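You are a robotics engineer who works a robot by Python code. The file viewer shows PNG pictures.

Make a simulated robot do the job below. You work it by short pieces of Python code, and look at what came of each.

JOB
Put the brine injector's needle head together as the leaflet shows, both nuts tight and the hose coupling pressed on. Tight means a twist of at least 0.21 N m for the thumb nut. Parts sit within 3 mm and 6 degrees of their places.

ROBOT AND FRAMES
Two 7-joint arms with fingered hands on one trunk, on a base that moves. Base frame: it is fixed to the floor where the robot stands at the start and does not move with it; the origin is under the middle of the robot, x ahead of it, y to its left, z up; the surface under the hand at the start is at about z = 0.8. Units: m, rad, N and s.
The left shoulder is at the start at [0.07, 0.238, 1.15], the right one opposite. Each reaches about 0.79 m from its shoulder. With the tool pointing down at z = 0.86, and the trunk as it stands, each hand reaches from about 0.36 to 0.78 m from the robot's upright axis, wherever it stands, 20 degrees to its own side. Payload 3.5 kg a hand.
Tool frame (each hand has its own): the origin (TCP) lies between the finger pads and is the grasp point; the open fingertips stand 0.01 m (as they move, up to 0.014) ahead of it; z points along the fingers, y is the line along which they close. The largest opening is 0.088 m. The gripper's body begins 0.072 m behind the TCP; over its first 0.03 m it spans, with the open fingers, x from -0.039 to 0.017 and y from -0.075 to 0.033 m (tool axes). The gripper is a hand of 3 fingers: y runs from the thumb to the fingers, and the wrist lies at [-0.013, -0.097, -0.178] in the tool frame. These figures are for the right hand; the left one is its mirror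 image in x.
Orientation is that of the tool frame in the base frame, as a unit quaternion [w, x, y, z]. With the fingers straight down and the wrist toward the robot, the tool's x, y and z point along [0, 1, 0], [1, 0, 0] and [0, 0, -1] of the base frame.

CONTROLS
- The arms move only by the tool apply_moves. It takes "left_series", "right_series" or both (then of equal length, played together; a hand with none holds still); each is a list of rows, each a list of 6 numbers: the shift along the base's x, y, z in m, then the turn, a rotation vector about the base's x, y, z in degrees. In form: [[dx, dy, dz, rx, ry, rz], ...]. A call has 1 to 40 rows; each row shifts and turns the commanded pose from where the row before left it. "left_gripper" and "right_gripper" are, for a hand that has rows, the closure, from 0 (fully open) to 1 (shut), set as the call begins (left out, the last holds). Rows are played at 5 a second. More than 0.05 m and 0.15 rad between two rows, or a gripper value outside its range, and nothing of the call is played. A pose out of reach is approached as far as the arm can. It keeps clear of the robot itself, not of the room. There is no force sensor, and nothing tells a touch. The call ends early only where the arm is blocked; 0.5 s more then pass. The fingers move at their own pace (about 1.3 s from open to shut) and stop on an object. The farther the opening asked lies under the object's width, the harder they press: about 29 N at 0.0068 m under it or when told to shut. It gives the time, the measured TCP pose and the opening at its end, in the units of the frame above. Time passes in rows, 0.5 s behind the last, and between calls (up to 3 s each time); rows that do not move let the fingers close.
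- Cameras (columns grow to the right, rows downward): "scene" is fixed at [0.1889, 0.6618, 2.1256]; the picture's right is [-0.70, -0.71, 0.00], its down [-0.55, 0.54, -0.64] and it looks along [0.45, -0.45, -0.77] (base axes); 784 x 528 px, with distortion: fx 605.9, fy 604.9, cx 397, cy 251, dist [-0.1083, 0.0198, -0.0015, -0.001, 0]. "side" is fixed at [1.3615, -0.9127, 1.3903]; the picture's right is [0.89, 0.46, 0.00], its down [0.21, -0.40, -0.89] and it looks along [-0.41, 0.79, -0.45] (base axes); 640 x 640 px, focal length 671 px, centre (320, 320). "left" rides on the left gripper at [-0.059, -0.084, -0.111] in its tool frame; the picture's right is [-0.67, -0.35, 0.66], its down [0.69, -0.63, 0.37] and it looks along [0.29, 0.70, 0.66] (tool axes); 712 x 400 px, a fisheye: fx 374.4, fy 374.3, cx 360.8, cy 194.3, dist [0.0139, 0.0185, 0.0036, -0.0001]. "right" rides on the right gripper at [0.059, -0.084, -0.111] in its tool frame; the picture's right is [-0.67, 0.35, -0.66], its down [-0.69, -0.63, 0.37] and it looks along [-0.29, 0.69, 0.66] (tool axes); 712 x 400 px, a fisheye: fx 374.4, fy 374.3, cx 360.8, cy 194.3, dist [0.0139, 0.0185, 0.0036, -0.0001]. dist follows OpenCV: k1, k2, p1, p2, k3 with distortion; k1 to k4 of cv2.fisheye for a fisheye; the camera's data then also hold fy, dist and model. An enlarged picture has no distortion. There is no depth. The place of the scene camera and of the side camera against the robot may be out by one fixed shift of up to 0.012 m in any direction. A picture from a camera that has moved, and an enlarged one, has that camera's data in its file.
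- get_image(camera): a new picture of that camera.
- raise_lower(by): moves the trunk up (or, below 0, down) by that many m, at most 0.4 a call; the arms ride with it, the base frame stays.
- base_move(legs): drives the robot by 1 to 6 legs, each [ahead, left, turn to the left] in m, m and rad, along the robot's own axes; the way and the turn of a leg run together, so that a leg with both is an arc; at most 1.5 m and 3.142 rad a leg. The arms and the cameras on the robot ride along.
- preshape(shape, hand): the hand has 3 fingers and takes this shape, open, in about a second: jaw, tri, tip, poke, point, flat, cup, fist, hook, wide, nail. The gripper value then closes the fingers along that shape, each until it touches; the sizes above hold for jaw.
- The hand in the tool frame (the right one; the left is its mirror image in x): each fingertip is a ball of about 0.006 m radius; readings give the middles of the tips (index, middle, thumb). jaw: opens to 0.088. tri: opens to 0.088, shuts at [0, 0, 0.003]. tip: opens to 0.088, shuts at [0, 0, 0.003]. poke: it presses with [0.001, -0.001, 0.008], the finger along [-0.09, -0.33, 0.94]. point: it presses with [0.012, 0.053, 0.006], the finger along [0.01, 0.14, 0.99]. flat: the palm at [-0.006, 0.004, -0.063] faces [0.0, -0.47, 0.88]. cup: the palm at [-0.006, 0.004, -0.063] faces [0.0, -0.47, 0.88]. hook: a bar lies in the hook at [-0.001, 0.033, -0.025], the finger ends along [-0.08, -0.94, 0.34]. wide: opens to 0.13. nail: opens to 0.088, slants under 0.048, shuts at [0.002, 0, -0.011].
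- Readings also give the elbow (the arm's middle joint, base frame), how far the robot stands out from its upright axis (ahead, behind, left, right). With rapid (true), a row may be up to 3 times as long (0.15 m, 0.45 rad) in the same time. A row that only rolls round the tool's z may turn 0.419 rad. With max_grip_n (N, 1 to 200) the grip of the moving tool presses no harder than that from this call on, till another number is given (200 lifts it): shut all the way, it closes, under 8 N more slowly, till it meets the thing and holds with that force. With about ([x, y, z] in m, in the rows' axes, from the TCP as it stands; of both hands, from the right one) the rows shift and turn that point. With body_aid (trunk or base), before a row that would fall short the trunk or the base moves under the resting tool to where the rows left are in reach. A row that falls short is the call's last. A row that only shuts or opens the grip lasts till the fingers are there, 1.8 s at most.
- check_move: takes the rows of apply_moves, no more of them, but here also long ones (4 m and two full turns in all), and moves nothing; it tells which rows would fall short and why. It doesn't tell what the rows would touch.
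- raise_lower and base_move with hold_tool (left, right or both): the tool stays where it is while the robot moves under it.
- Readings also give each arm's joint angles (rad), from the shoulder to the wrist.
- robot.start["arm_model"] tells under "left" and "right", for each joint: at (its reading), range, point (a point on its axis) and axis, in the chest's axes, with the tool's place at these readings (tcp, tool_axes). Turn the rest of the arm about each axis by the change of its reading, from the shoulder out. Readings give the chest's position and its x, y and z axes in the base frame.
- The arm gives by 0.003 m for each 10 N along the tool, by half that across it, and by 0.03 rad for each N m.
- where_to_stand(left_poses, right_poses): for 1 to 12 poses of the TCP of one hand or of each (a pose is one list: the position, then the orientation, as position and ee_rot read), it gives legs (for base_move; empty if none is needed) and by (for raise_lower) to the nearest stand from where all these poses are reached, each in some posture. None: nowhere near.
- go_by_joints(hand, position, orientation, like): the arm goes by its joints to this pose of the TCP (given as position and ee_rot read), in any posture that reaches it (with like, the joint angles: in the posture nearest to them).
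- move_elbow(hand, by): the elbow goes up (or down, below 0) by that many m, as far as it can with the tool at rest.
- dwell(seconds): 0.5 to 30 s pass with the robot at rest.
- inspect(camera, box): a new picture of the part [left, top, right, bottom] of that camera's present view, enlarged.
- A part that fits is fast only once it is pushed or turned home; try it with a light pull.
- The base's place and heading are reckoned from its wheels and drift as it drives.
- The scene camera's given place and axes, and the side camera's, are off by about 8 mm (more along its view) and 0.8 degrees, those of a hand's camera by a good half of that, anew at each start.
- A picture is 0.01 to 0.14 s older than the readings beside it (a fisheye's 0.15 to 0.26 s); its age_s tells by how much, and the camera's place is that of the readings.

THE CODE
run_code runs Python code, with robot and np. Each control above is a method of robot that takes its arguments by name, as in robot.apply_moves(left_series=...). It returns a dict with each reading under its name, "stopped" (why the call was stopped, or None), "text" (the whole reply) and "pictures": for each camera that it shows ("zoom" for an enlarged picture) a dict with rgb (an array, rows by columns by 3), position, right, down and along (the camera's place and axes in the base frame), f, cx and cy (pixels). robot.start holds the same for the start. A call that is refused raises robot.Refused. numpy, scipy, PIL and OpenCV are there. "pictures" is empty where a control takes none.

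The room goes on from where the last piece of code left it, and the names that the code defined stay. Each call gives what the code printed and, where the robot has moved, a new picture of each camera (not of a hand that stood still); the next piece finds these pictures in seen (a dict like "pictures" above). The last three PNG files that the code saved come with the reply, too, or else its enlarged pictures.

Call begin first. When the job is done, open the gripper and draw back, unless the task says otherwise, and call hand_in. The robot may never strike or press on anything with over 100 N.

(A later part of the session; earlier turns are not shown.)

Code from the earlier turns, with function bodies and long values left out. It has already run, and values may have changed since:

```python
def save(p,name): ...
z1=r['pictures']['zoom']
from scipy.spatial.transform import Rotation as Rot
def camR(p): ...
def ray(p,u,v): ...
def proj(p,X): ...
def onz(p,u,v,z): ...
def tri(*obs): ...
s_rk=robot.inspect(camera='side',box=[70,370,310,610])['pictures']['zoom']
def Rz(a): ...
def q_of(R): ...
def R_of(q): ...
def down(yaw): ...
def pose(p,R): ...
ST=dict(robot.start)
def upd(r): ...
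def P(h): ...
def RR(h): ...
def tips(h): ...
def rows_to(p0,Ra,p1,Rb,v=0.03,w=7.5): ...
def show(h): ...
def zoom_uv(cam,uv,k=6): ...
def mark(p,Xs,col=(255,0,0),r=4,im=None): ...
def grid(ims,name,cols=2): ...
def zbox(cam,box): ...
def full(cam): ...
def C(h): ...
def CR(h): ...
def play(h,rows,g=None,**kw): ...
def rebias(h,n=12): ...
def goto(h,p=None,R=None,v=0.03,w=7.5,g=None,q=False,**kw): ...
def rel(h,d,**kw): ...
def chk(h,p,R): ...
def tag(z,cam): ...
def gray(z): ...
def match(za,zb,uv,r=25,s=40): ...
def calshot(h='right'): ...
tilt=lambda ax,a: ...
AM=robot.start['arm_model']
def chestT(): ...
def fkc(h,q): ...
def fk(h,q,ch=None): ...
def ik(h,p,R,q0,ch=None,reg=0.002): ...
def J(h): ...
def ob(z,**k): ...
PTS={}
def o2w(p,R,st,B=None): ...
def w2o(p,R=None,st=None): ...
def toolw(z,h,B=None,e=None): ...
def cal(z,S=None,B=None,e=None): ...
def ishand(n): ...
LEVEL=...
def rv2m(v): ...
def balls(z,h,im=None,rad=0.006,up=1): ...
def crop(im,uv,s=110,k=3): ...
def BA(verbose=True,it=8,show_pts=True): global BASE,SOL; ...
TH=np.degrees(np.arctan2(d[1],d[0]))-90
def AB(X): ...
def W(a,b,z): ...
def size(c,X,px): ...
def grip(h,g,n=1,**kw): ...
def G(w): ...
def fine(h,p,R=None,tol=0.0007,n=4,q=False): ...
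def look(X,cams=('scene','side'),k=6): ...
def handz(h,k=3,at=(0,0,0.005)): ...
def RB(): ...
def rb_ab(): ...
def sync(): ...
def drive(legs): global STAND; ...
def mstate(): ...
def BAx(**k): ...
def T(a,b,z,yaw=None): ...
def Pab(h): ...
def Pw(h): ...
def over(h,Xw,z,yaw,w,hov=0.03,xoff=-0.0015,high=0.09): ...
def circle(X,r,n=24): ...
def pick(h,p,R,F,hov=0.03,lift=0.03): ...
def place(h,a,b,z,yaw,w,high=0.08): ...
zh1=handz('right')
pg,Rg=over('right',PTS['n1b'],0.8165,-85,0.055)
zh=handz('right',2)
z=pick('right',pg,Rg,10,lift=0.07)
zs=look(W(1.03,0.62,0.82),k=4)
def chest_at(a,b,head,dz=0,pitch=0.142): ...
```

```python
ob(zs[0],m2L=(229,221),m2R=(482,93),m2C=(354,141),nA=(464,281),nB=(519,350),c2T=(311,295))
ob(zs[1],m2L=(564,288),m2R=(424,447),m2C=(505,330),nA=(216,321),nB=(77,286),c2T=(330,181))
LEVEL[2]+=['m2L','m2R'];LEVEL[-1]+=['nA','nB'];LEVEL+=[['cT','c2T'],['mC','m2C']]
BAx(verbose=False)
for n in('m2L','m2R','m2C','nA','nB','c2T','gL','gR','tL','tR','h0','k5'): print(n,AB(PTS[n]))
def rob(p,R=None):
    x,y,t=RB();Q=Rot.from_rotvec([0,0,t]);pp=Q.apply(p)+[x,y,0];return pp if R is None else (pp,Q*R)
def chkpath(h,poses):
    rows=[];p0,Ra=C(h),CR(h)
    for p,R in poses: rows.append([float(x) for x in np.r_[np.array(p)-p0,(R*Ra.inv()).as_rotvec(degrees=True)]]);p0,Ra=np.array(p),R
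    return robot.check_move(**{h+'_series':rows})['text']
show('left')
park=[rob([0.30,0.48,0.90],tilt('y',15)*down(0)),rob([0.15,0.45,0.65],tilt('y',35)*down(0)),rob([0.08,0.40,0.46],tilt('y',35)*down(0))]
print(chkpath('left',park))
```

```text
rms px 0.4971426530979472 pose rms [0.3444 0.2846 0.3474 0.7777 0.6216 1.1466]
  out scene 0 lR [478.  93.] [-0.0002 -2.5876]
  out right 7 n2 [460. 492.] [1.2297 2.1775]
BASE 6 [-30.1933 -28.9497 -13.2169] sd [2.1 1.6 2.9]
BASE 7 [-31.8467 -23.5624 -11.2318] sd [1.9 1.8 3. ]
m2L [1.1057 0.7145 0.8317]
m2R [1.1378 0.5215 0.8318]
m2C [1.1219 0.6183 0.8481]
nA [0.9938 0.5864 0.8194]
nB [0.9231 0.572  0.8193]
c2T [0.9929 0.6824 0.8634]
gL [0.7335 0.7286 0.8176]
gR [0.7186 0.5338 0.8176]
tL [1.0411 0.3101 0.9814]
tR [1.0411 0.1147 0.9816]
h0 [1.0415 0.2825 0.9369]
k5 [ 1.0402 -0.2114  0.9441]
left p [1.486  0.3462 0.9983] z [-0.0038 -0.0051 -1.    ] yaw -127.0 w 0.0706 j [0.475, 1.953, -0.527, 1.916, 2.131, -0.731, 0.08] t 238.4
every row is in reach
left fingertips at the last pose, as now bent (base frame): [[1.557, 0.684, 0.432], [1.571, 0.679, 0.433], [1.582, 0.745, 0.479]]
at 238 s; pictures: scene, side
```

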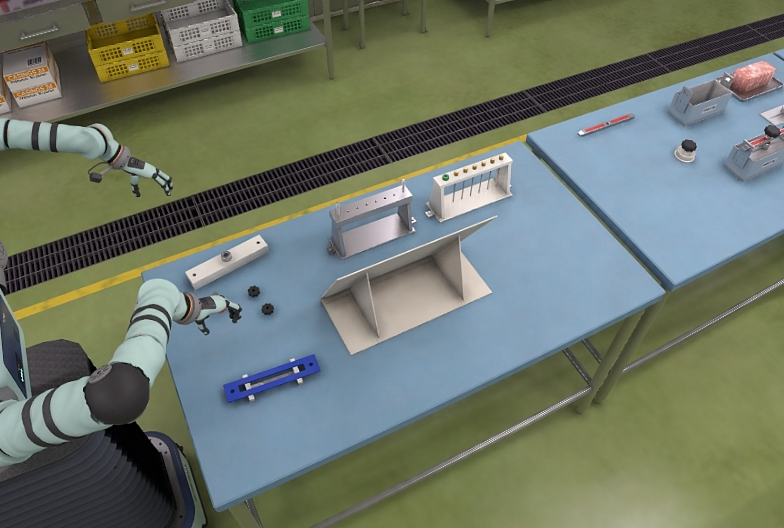

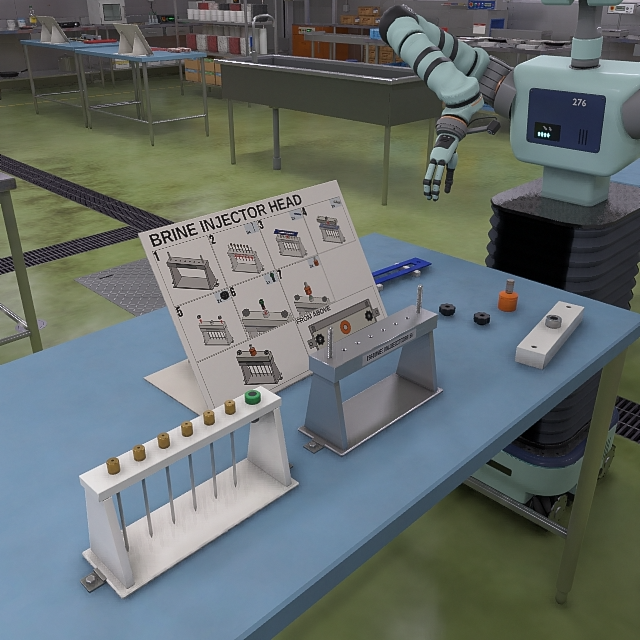

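```python
for p,R in park: goto('left',p,R,v=0.04)
show('left');print(ST['left_elbow'],ST['stands out'])
goto('right',*rob([0.45,-0.2,1.10],down(5)));show('right')
q0=J('right')
lo,hi=np.array(AM['right']['range']).T
for (a,b,hd,dz) in[(1.60,-0.12,180,0),(1.60,-0.12,180,0.1),(1.60,0.0,190,0.05),(1.58,0.1,200,0.05),(1.65,-0.05,185,0.05)]:
    ch=chest_at(a,b,hd,dz);print('base',a,b,hd,dz)
    for (bb,z,yw) in[(-0.211,0.94,195),(-0.211,1.08,195),(-0.05,0.94,190),(0.14,1.08,185),(0.28,1.08,180),(0.28,0.945,180)]:
        q,e=ik('right',W(1.04,bb,z),down(yw+TH),q0,ch)
        print('  ',bb,z,np.round(q,2),'err %.4f'%e,'margin %.2f'%np.minimum(q-lo,hi-q).min())
```

```text
left at [1.5827 0.479  0.8995] err mm [ 0.5 -0.3 -0.5] deg [-0.01  0.04  0.05] w 0.0706
left at [1.5979 0.6299 0.6493] err mm [ 0.3 -1.6 -0.7] deg [0.1  0.18 0.02] w 0.0706
left at [1.5698 0.7102 0.4576] err mm [-0.5 -2.9 -2.4] deg [0.2  0.13 0.14] w 0.0706
left p [1.5698 0.7102 0.4576] z [ 0.1654  0.5516 -0.8176] yaw -107.1 w 0.0706 j [-0.049, 0.873, -1.035, 1.203, 0.675, -0.429, 0.794] t 244.9
[1.6399, 0.754, 0.9314] [0.562, 0.263, 0.529, 0.399]
right at [0.8858 0.5376 1.0974] err mm [-1.6  1.2 -2.6] deg [ 0.07 -0.47  0.03] w 0.0541
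right p [0.8858 0.5376 1.0974] z [ 0.0082  0.0011 -1.    ] yaw -102.2 w 0.0541 j [2.347, 1.485, -1.902, 2.267, -2.044, 1.25, -2.265] t 246.8
base 1.6 -0.12 180 0
   -0.211 0.94 [ 1.95  0.36 -1.79  1.36 -2.19  1.05 -2.03] err 0.0000 margin 0.68
   -0.211 1.08 [ 2.18  0.46 -1.71  1.33 -1.91  1.19 -2.31] err 0.0000 margin 0.69
   -0.05 0.94 [ 1.9   0.82 -1.84  1.76 -2.34  1.02 -1.96] err 0.0000 margin 0.52
   0.14 1.08 [ 2.14  1.38 -1.91  1.82 -1.9   1.04 -2.57] err 0.0000 margin 0.44
   0.28 1.08 [ 2.09  1.59 -1.95  1.65 -1.74  1.   -2.92] err 0.0000 margin 0.08
   0.28 0.945 [ 1.83  1.51 -2.04  1.7  -1.91  0.62 -2.56] err 0.0000 margin 0.45
base 1.6 -0.12 180 0.1
   -0.211 0.94 [ 1.75  0.25 -1.84  1.24 -2.37  0.97 -1.92] err 0.0000 margin 0.50
   -0.211 1.08 [ 2.03  0.39 -1.77  1.38 -2.1   1.08 -2.1 ] err 0.0000 margin 0.76
   -0.05 0.94 [ 1.67  0.71 -1.84  1.65 -2.58  0.98 -1.83] err 0.0000 margin 0.28
   0.14 1.08 [ 1.95  1.32 -1.96  1.87 -2.13  0.84 -2.27] err 0.0000 margin 0.60
   0.28 1.08 [ 1.91  1.54 -2.02  1.7  -1.85  0.71 -2.67] err 0.0000 margin 0.34
   0.28 0.945 [ 1.57  1.37 -1.99  1.6  -2.2   0.43 -2.2 ] err 0.0000 margin 0.57
base 1.6 0.0 190 0.05
   -0.211 0.94 [ 1.86  0.15 -1.84  1.03 -2.17  1.08 -1.99] err 0.0001 margin 0.55
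   -0.211 1.08 [ 2.11  0.27 -1.76  1.09 -1.97  1.23 -2.2 ] err 0.0001 margin 0.67
   -0.05 0.94 [ 1.82  0.66 -1.86  1.66 -2.47  1.15 -1.74] err 0.0000 margin 0.39
   0.14 1.08 [ 2.12  1.33 -1.96  2.02 -2.2   1.13 -2.09] err 0.0000 margin 0.49
   0.28 1.08 [ 2.14  1.69 -2.07  2.01 -2.13  1.04 -2.38] err 0.0000 margin 0.50
   0.28 0.945 [ 1.74  1.54 -2.05  1.98 -2.52  0.79 -1.9 ] err 0.0000 margin 0.34
base 1.58 0.1 200 0.05
   -0.211 0.94 [ 1.84  0.03 -1.86  0.77 -2.1   1.16 -2.03] err 0.0001 margin 0.43
   -0.211 1.08 [ 2.09  0.16 -1.79  0.85 -1.95  1.33 -2.22] err 0.0001 margin 0.56
   -0.05 0.94 [ 1.86  0.59 -1.88  1.63 -2.46  1.27 -1.63] err 0.0000 margin 0.41
   0.14 1.08 [ 2.17  1.31 -1.97  2.16 -2.31  1.33 -1.86] err 0.0000 margin 0.36
   0.28 1.08 [ 2.2   1.79 -2.07  2.27 -2.36  1.32 -2.14] err 0.0000 margin 0.24
   0.28 0.945 [ 1.78  1.6  -2.1   2.24 -2.76  1.09 -1.66] err 0.0000 margin 0.10
base 1.65 -0.05 185 0.05
   -0.211 0.94 [ 1.81  0.11 -1.81  0.83 -2.05  0.97 -2.23] err 0.0001 margin 0.51
   -0.211 1.08 [ 2.05  0.23 -1.73  0.9  -1.9   1.16 -2.43] err 0.0001 margin 0.57
   -0.05 0.94 [ 1.79  0.63 -1.85  1.45 -2.32  0.97 -1.95] err 0.0000 margin 0.54
   0.14 1.08 [ 2.03  1.23 -1.92  1.73 -2.02  0.98 -2.35] err 0.0000 margin 0.65
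   0.28 1.08 [ 2.    1.49 -1.98  1.66 -1.87  0.9  -2.63] err 0.0000 margin 0.37
   0.28 0.945 [ 1.71  1.37 -2.    1.63 -2.15  0.61 -2.22] err 0.0000 margin 0.56
at 247 s; pictures: scene, right, left, side
```

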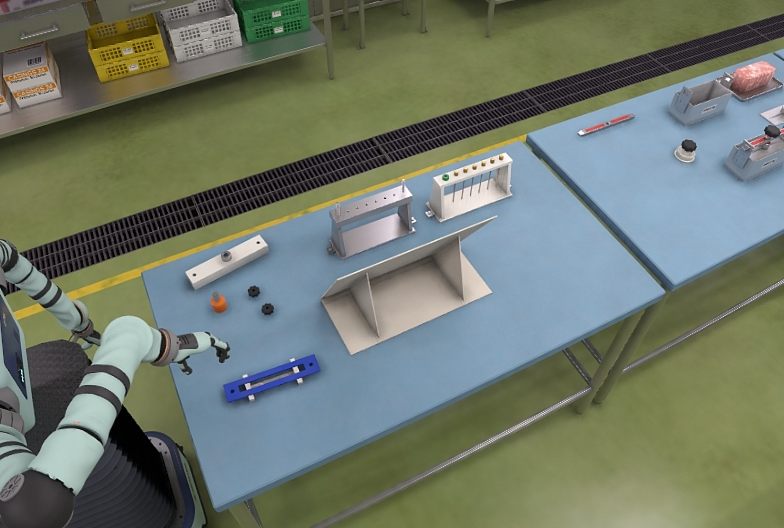

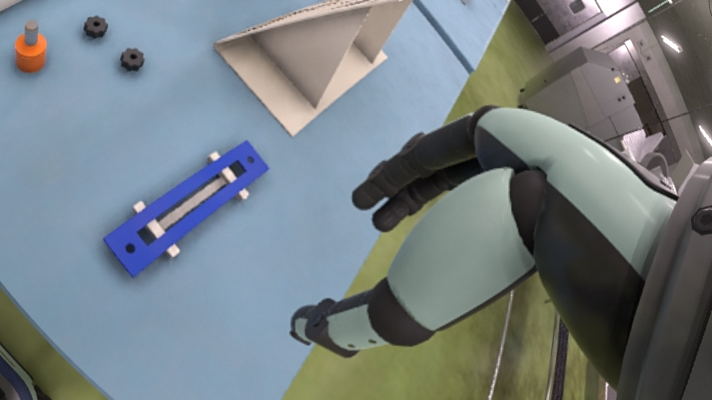

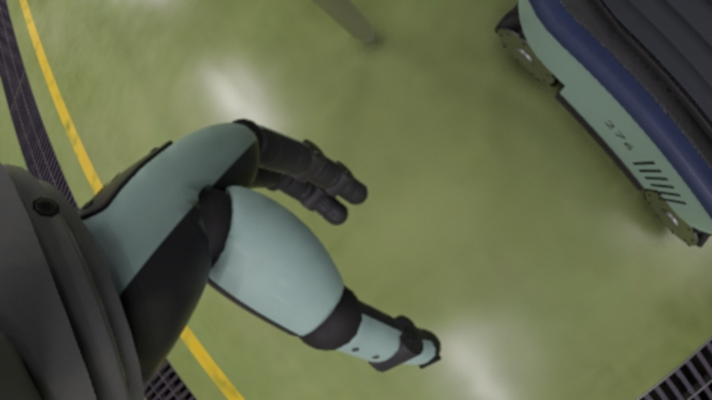

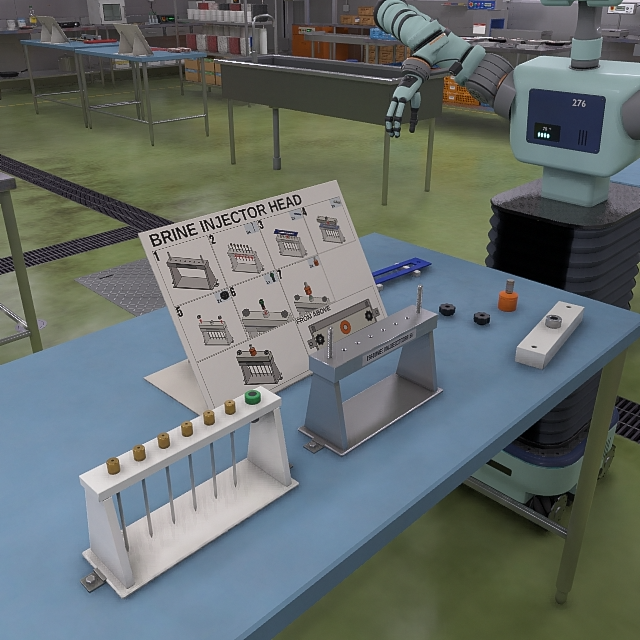

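```python
a,b,hd=rb_ab()
drive([[-(1.285-b),0,0],[0,1.205-a,0]])
drive([[0,0.44*np.pi/2,np.radians(-180-rb_ab()[2])]])
def drive_to(a,b,hd):
    a0,b0,h0=rb_ab();d=Rz(-h0).apply([a-a0,b-b0,0]);t=np.radians((hd-h0+180)%360-180)
    legs=[[d[0],d[1],0]]+([[0,0,t]] if abs(t)>0.02 else [])
    return drive(legs)
drive_to(1.645,0.35,180)
```

```text
robot [ 1.5796  0.8877 -1.869 ] ab [  1.2117   1.2908 -89.9793] out [0.509, 0.256, 0.529, 0.531] w 0.0706 0.0541 t 250.2 | 
robot [1.8736 0.3246 2.839 ] ab [  1.6583   0.8391 179.7693] out [0.509, 0.237, 0.527, 0.533] w 0.0706 0.0541 t 254.6 | 
robot [ 1.7206 -0.1444  2.837 ] ab [  1.65     0.3459 179.6547] out [0.509, 0.235, 0.529, 0.531] w 0.0706 0.0541 t 257.9 |
at 258 s; pictures: scene, right, left, side
```

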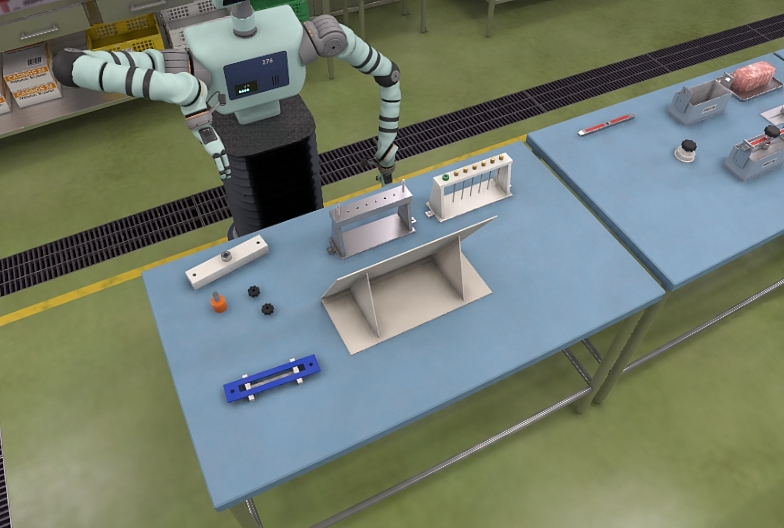

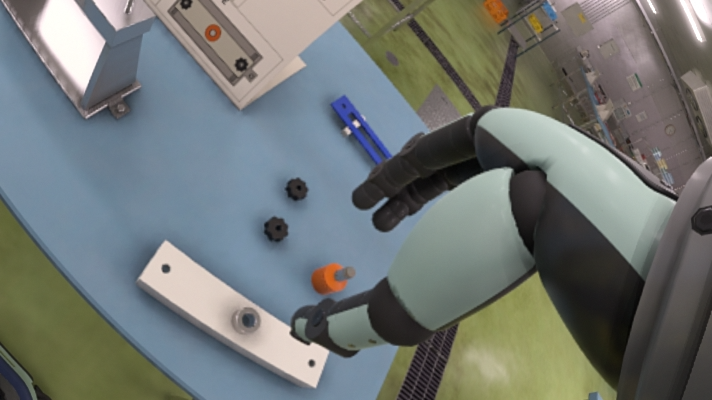

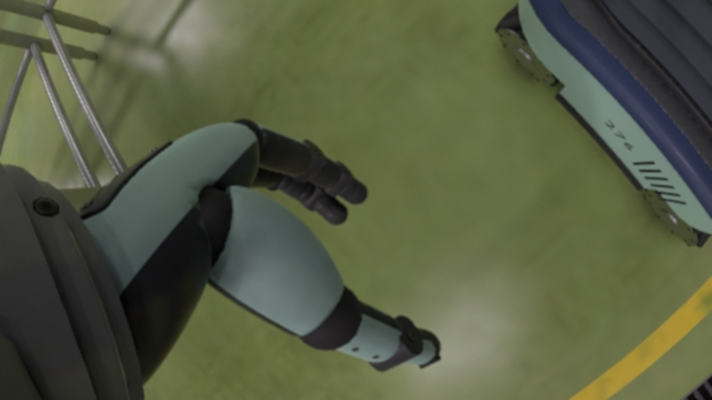

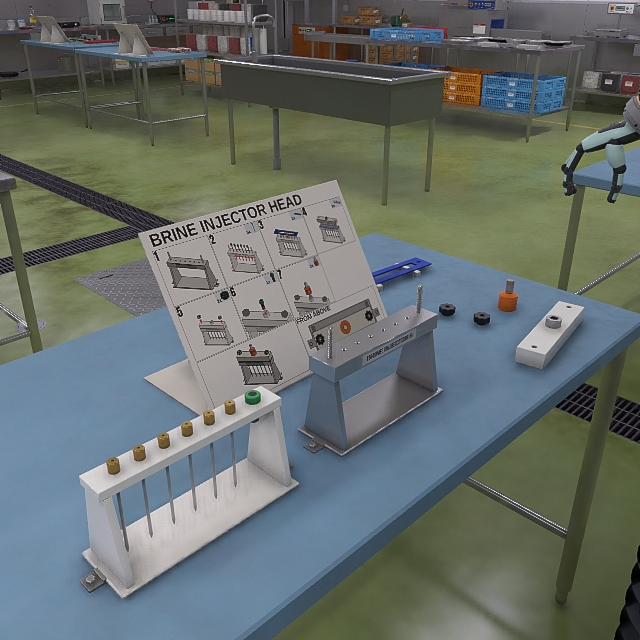

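```python
drive_to(1.63,0.03,189)
print(chk('right',*T(1.12,0.22,1.06,185)))
goto('right',*T(1.12,0.27,1.06,185));show('right')
upd(robot.dwell(seconds=0.6))
zr1=zbox('right',[60,0,460,400]);zs=look(Pw('right')+[0,0,0.06])
grid([zr1],'a.png',1);grid(zs,'b.png')
```

```text
robot [ 1.6042 -0.4489  2.999 ] ab [   1.6283    0.0206 -171.0634] out [0.509, 0.249, 0.527, 0.533] w 0.0706 0.0541 t 260.9 | 
every row is in reach
right fingertips at the last pose, as now bent (base frame): [[1.144, -0.108, 1.056], [1.147, -0.093, 1.056], [1.207, -0.116, 1.057]]
right at [ 1.1903 -0.0625  1.0592] err mm [-1.4 -1.5 -0.8] deg [-0.11 -0.23  0.25] w 0.0541
right p [ 1.1903 -0.0625  1.0592] z [ 0.0041 -0.0018 -1.    ] yaw 168.1 w 0.0541 j [2.218, 1.761, -1.981, 2.21, -2.129, 1.196, -2.433] t 263.0
at 264 s; pictures: scene, right, left, side, a.png, b.png
```

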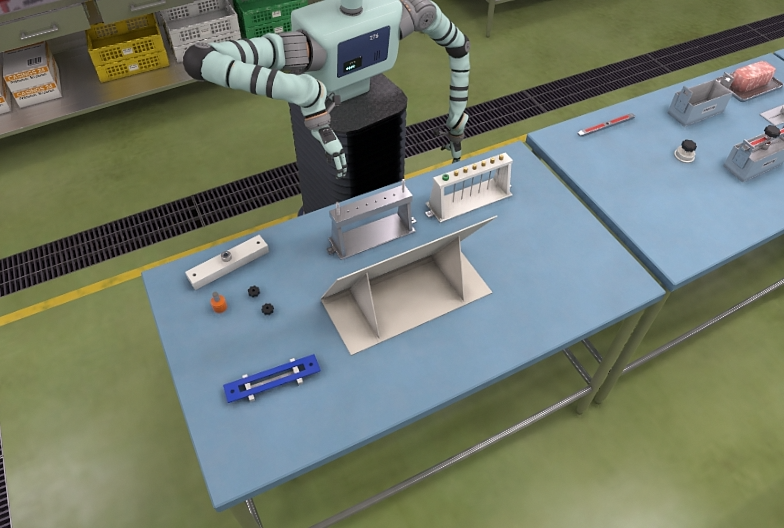

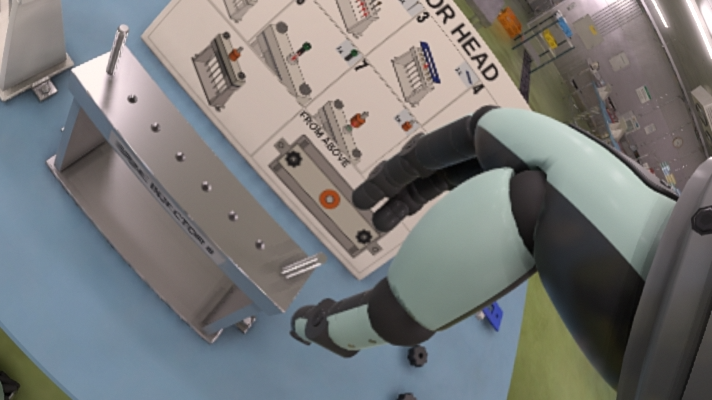

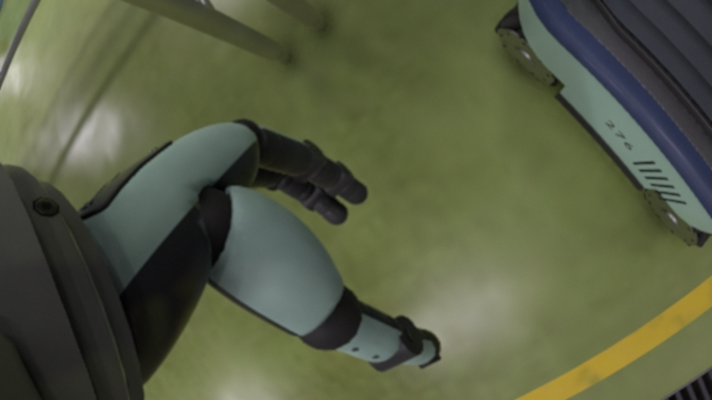

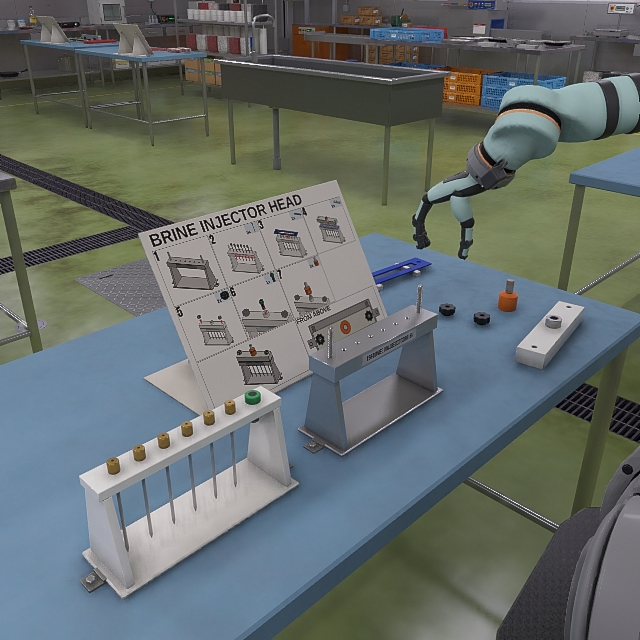

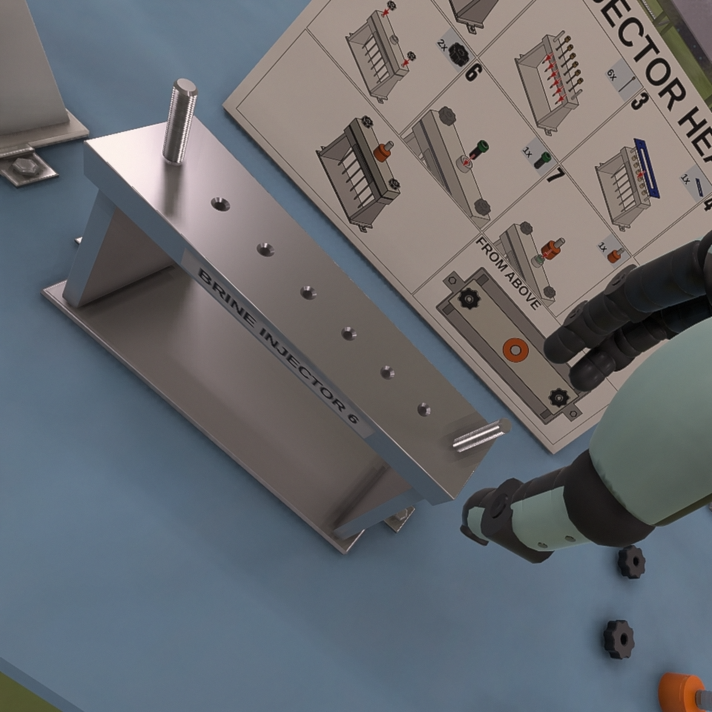

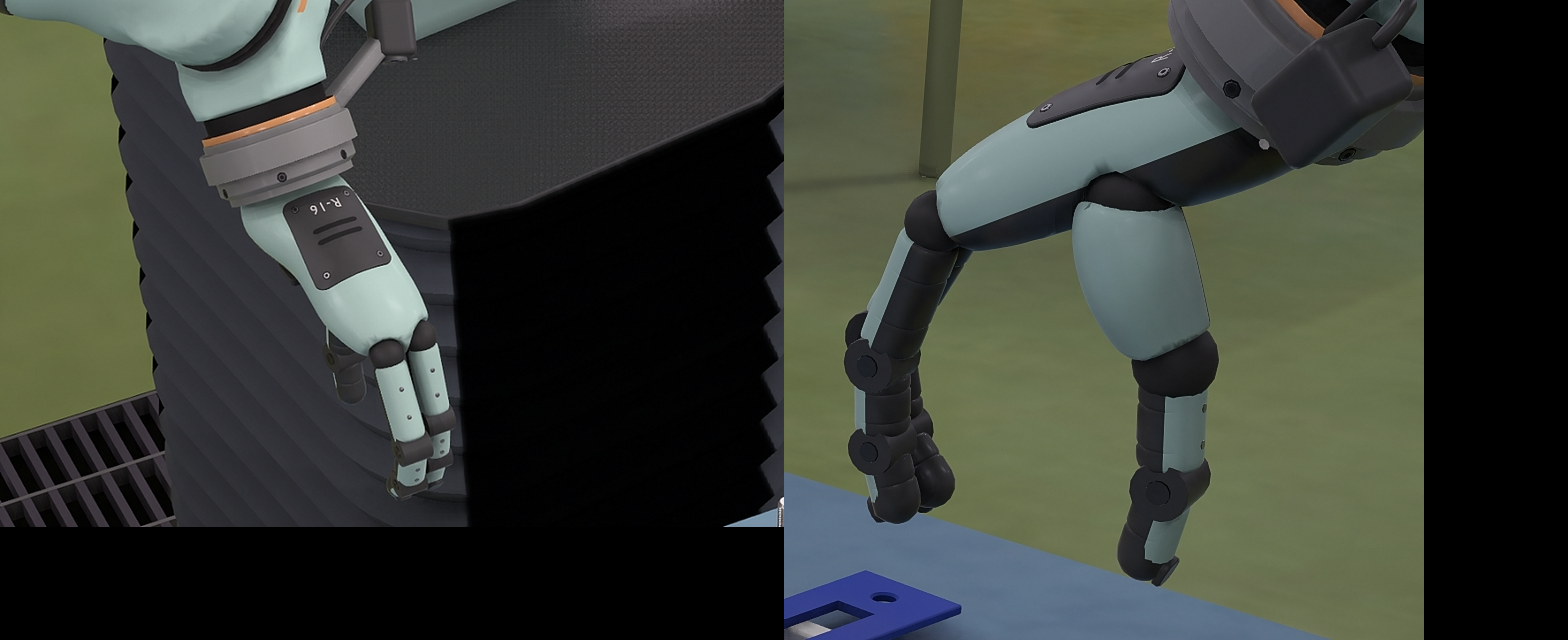

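```python
ob(zr1,h5=(220,204),h4=(265,249),h3=(308,292),h2=(349,333),h1=(388,372),h0=(425,409),tR=(185,86),tL=(505,426),nB=(635,563),nA=(624,640))
ob(zs[0],sB=(326,275),sA=(380,253),sC=(346,192),sD=(295,209));ob(zs[1],sA=(261,107),sC=(379,72),gL=(99,597))
BAx(verbose=False);print(rb_ab())
zl=zbox('right',[230,0,510,160])
goto('right',*T(1.12,0.02,1.05,190));upd(robot.dwell(seconds=0.6))
zr1=zbox('right',[60,0,460,400]);zs=look(Pw('right')+[0,0,0.06])
grid([zr1,zl],'a.png');grid(zs,'b.png')
```

```text
rms px 0.5017883005156775 pose rms [0.3353 0.275  0.3605 0.8512 0.6194 1.1144]
  out scene 0 lR [478.  93.] [ 0.1075 -2.6477]
  out right 7 n2 [460. 492.] [1.3097 2.2914]
BASE 6 [-30.2881 -28.9836 -13.0514] sd [2.1 1.6 2.9]
BASE 7 [-31.7755 -23.7081 -11.3969] sd [1.9 1.8 3. ]
BASE 11 [-73.7616  -1.7796 -22.1963] sd [1.9 1.8 3.1]
[   1.595     0.0374 -171.6916]
right at [ 1.1442 -0.3317  1.0501] err mm [ 0.4 -0.9  0.1] deg [-0.26 -0.23 -0.17] w 0.0541
at 267 s; pictures: scene, right, side, a.png, b.png
```

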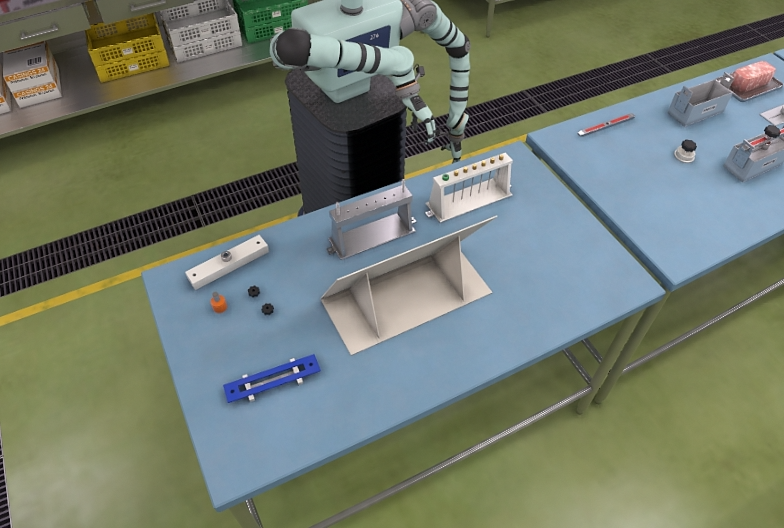

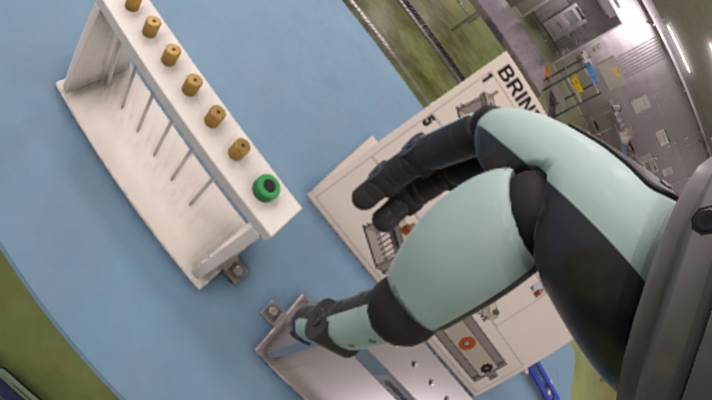

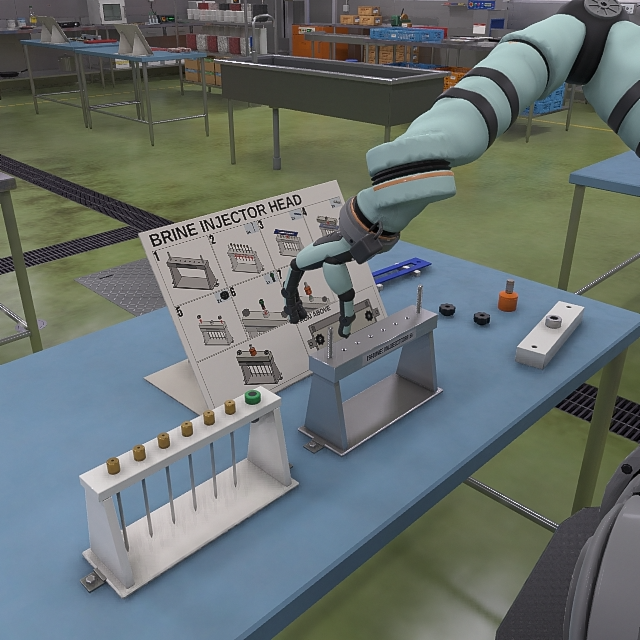

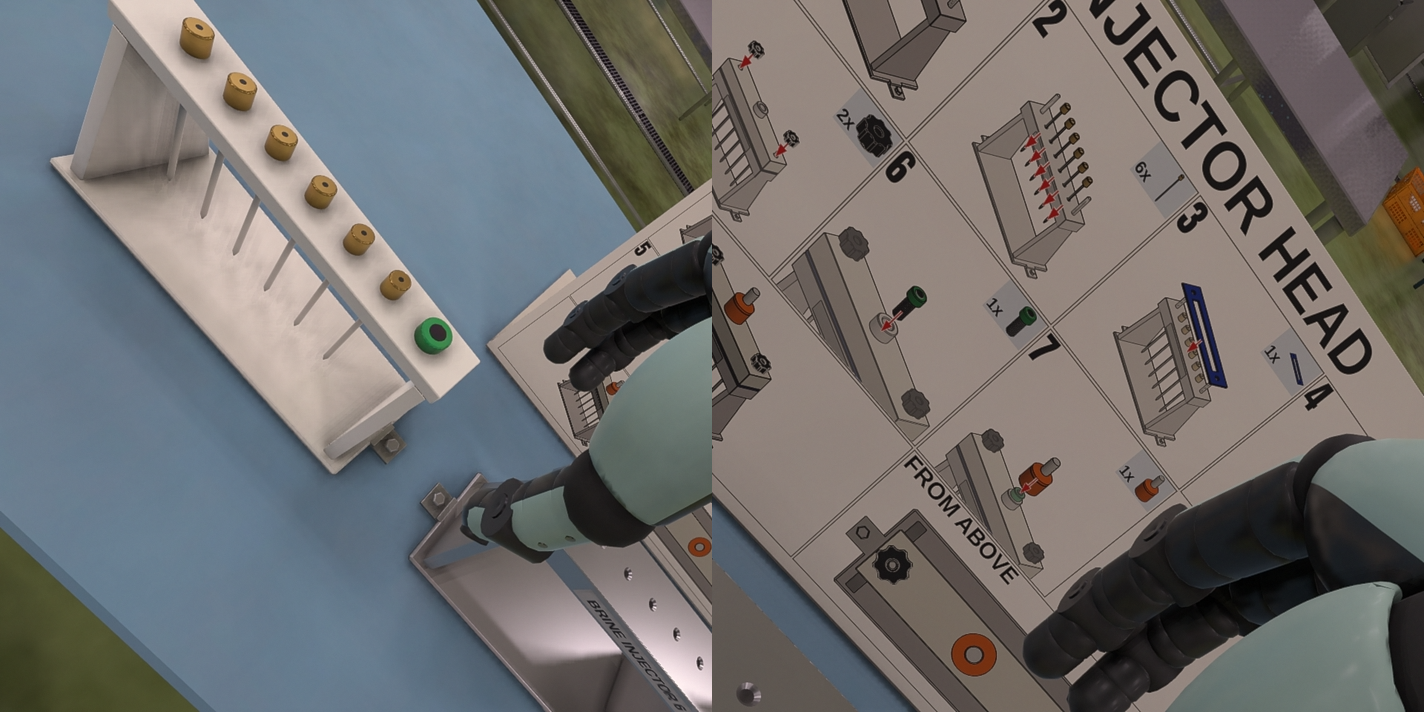

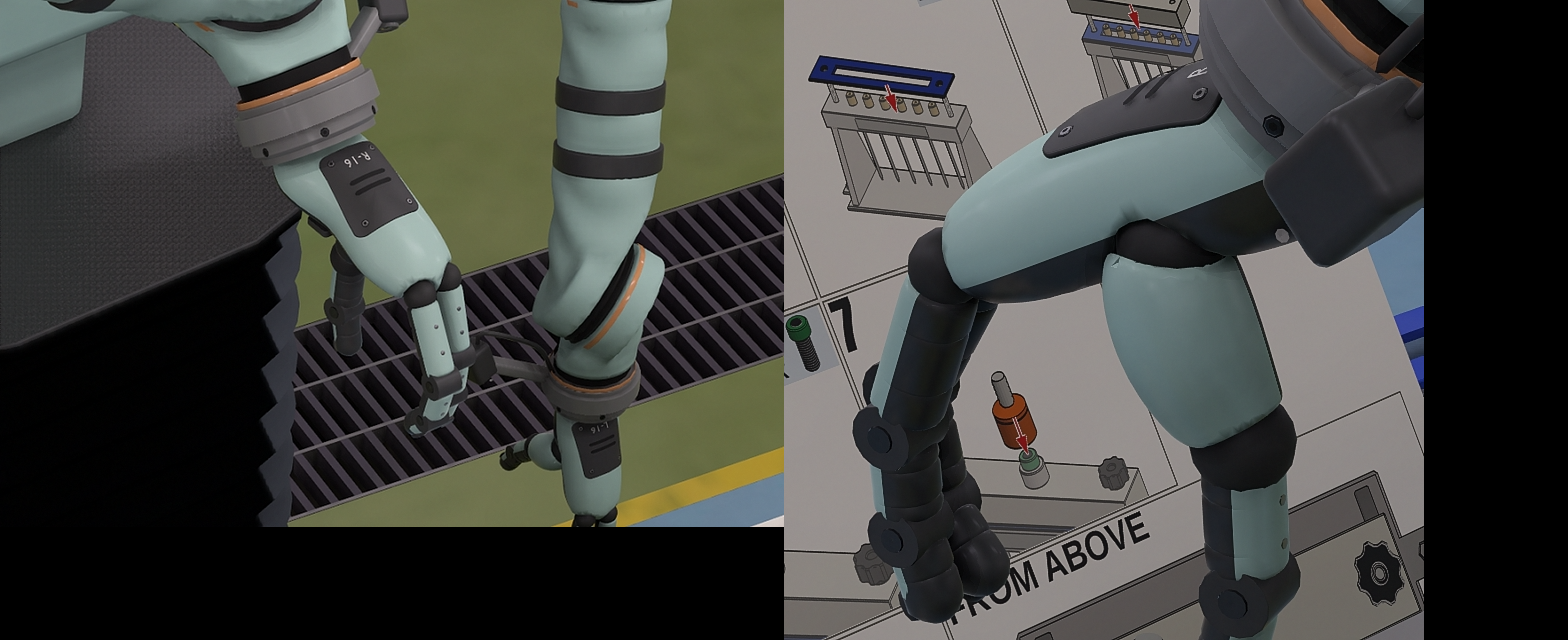

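```python
ob(zr1,k5=(198,27),k4=(241,82),k3=(284,135),k2=(324,185),k1=(363,233),k0=(401,280),fT=(438,332),h4=(629,573),h3=(653,604),h2=(677,634),h1=(700,663),k0t=(323,359))
ob(zs[0],sB=(365,223),sA=(409,200),sC=(371,148),sD=(331,164));ob(zs[1],sA=(281,131),sC=(416,94))
BAx(verbose=True,show_pts=False)
for n in('k0','k1','k2','k3','k4','k5','k0t','fT','h0','h1','h2','h3','h4','h5','tL','tR'): print(n,AB(PTS[n]))
cr=cal(s_rk);c1=cal(z1)
print('rack corners',AB(tri((cr,25,283),(c1,710,68))[0]),AB(tri((cr,507,43),(c1,463,196))[0]) ,AB(tri((cr,564,76),(c1,440,162))[0]),AB(tri((cr,25,283),(c1,736,98))[0]))
ims=[]
for sh in('tri','jaw'):
    upd(robot.preshape(shape=sh,hand='right'))
    grip('right',G(0.012),3);grip('right',G(0.012),2)
    ims.append(handz('right',4))
    grip('right',G(0.026),2)
grid(ims,'a.png')
```

```text
rms px 0.4960016244383955 pose rms [0.4412 0.2617 0.3753 0.897  0.5865 1.2774]
  out scene 0 lR [478.  93.] [ 0.0494 -2.565 ]
  out right 7 n2 [460. 492.] [1.4255 2.3991]
scene [  3.1689   3.7193  -7.1944 -12.5142   2.3653  -2.0728] sd [1.5 1.5 1.8 0.9 0.8 1.4]
side [12.866  -7.1172 -2.5808  3.358   0.5841 -2.4423] sd [1.9 1.7 0.9 0.6 0.5 1.3]
right [-4.4471  0.7823  3.7824 -2.1904 -5.2609 -7.4274] sd [0.6 0.6 0.5 1.5 1.6 1.6]
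left [-0.2026 -1.4444 -5.0551 -3.446  -4.8292 -4.9342] sd [0.7 0.8 0.8 3.5 2.1 2.1]
BASE 6 [-31.2986 -28.2863 -12.27  ] sd [2.1 1.5 2.9]
BASE 7 [-32.078  -23.8112 -12.08  ] sd [1.8 1.7 3. ]
BASE 11 [-76.9958  -3.2901 -27.5371] sd [1.4 1.5 2. ]
k0 [ 1.0405 -0.0557  0.9434]
k1 [ 1.0404 -0.0869  0.9434]
k2 [ 1.0404 -0.1178  0.9434]
k3 [ 1.0404 -0.1487  0.9433]
k4 [ 1.0405 -0.1798  0.9434]
k5 [ 1.0403 -0.2106  0.9435]
k0t [ 1.0402 -0.0562  0.8143]
fT [ 1.0406 -0.0211  0.9399]
h0 [1.0407 0.2835 0.9365]
h1 [1.0405 0.2554 0.9365]
h2 [1.0406 0.2274 0.9365]
h3 [1.0406 0.1993 0.9365]
h4 [1.0405 0.1713 0.9365]
h5 [1.0405 0.1435 0.9365]
tL [1.0408 0.3111 0.9809]
tR [1.0408 0.1155 0.9811]
rack corners [ 1.0444 -0.2397  0.9423] [1.0199 0.0093 0.9281] [1.0608 0.0077 0.9287] [ 1.0203 -0.2398  0.9283]
right g 0.8636363636363636 w 0.0118 [[0.0066, 0.0115, 0.0026], [-0.0076, 0.0117, 0.004], [0.0002, -0.0125, 0.003]]
right g 0.8636363636363636 w 0.0112 [[0.0066, 0.0115, 0.0026], [-0.0076, 0.0117, 0.004], [0.0004, -0.0131, 0.0033]]
right g 0.7045454545454546 w 0.0248 [[0.0079, 0.0195, 0.0027], [-0.008, 0.0193, 0.0028], [0.0004, -0.0197, 0.0038]]
right g 0.8636363636363636 w 0.0117 [[0.0051, 0.0117, 0.0032], [-0.0088, 0.0132, 0.0029], [-0.0008, -0.0122, 0.0035]]
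right g 0.8636363636363636 w 0.0118 [[0.0051, 0.0117, 0.0032], [-0.0088, 0.0132, 0.0029], [-0.0008, -0.0122, 0.0035]]
right g 0.7045454545454546 w 0.0245 [[0.005, 0.0192, 0.0025], [-0.01, 0.0189, 0.0027], [0.0, -0.0184, 0.0035]]
at 276 s; pictures: scene, right, side, a.png
```

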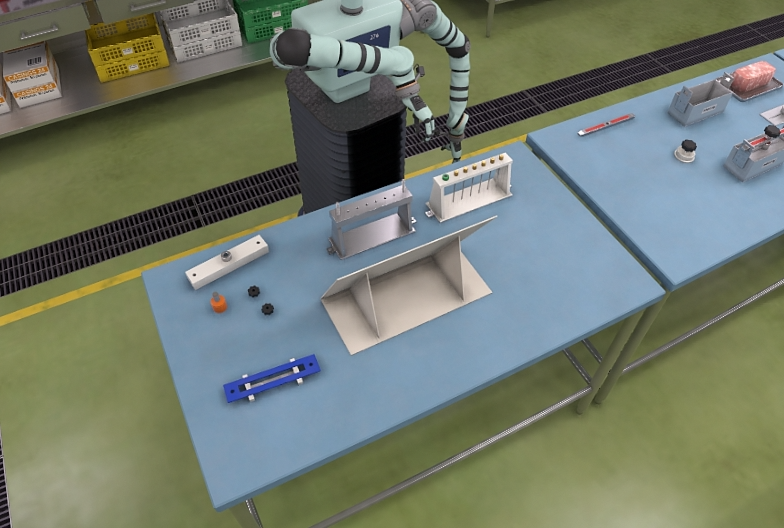

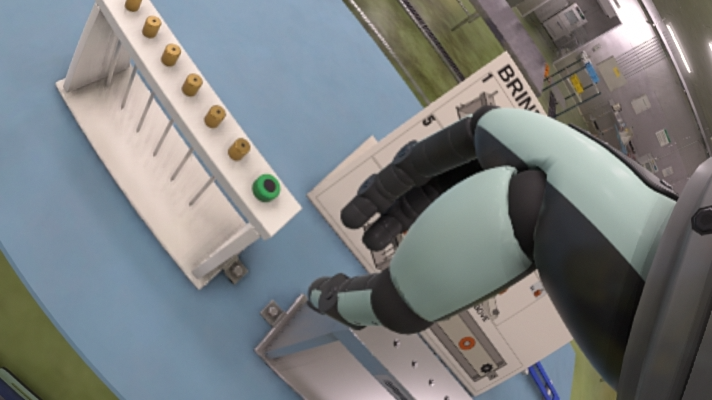

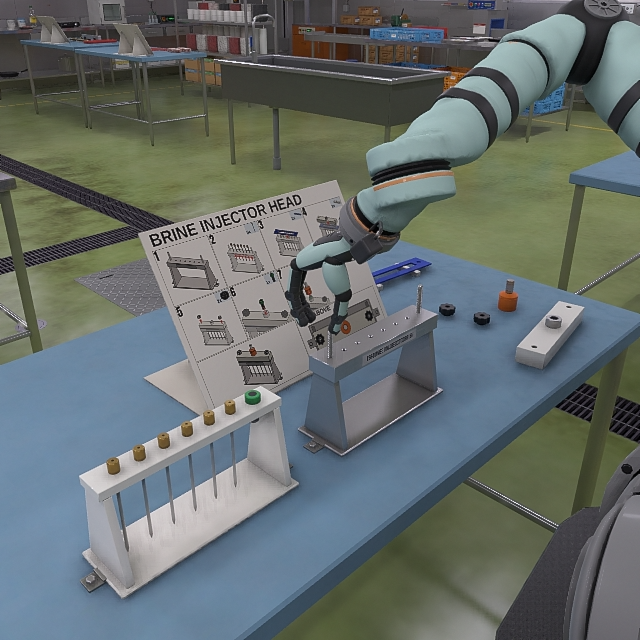

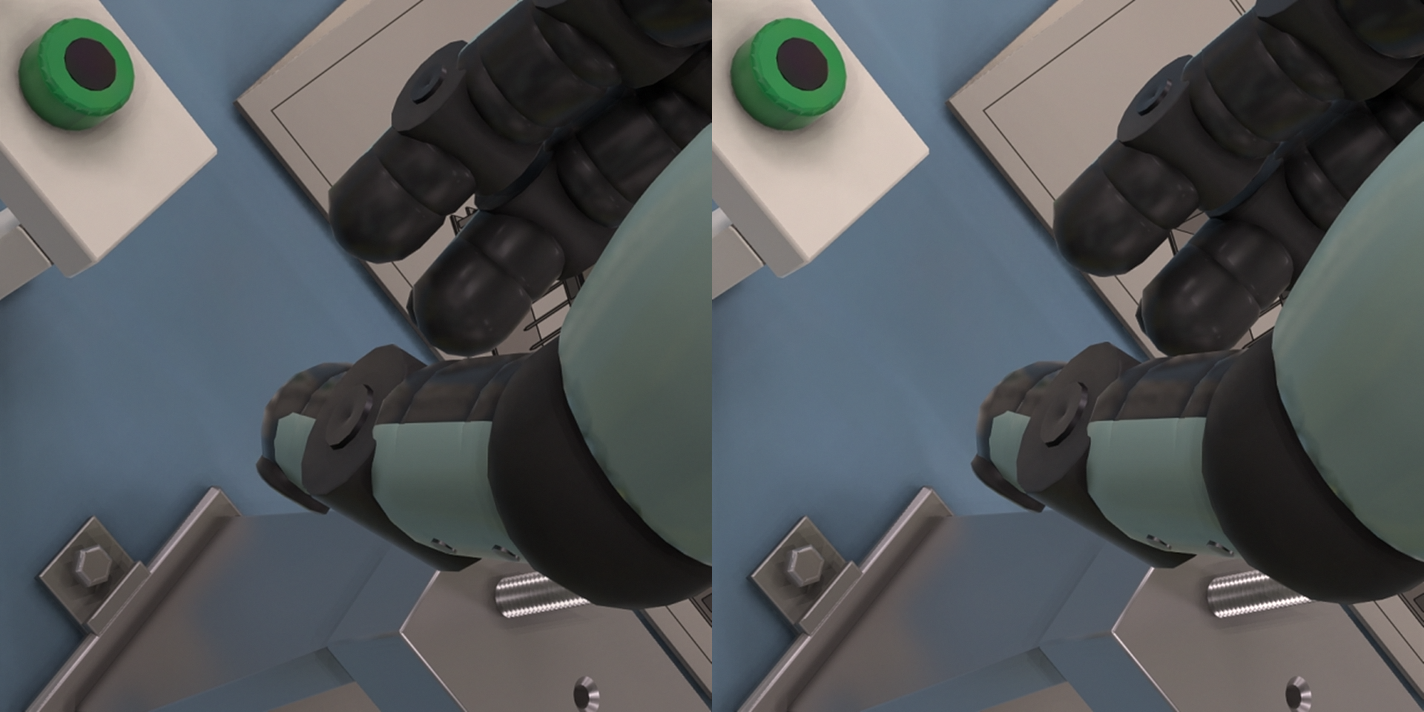

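```python
upd(robot.preshape(shape='tri',hand='right'))
YW=187
for p in[(1.04,-0.056,0.9395),(1.04,-0.056,1.085),(1.04,0.283,1.085),(1.04,0.283,0.948),(1.04,-0.21,0.9395)]: print(chk('right',*T(*p,YW)).split('\n')[0])
def overhub(n,w=0.026,z=0.9395,yaw=None):
    Rw=down((yaw or YW)+TH);pw=np.r_[PTS[n][:2],z]-Rw.apply([0,0.0005,0]);p,R=w2o(pw,Rw)
    goto('right',p+[0,0,0.06],R,g=G(w),q=True);goto('right',p+[0,0,0.02],v=0.012,q=True);fine('right',p+[0,0,0.02],R,tol=0.001,q=True)
    rel('right',[0,0,-0.02],v=0.006,q=True);fine('right',p,R,tol=0.0007)
    return p,R
pg,Rg=overhub('k0')
zs=look(PTS['k0']);zh=handz('right',4)
grid([balls(z,'right') for z in zs],'a.png');grid([mark(cal(zh),[PTS['k0']],im=balls(zh,'right'))],'b.png',1);show('right')
```

```text
every row is in reach
every row is in reach
every row is in reach
every row is in reach
every row is in reach
fine right [ 0.5  0.8 -0.7] iters 3
right p [ 1.0499 -0.3815  0.9388] z [-0.0056  0.0005 -1.    ] yaw 170.8 w 0.0241 j [1.986, 0.522, -1.857, 1.588, -2.304, 1.211, -1.754] t 284.5
at 285 s; pictures: scene, right, side, a.png, b.png
```

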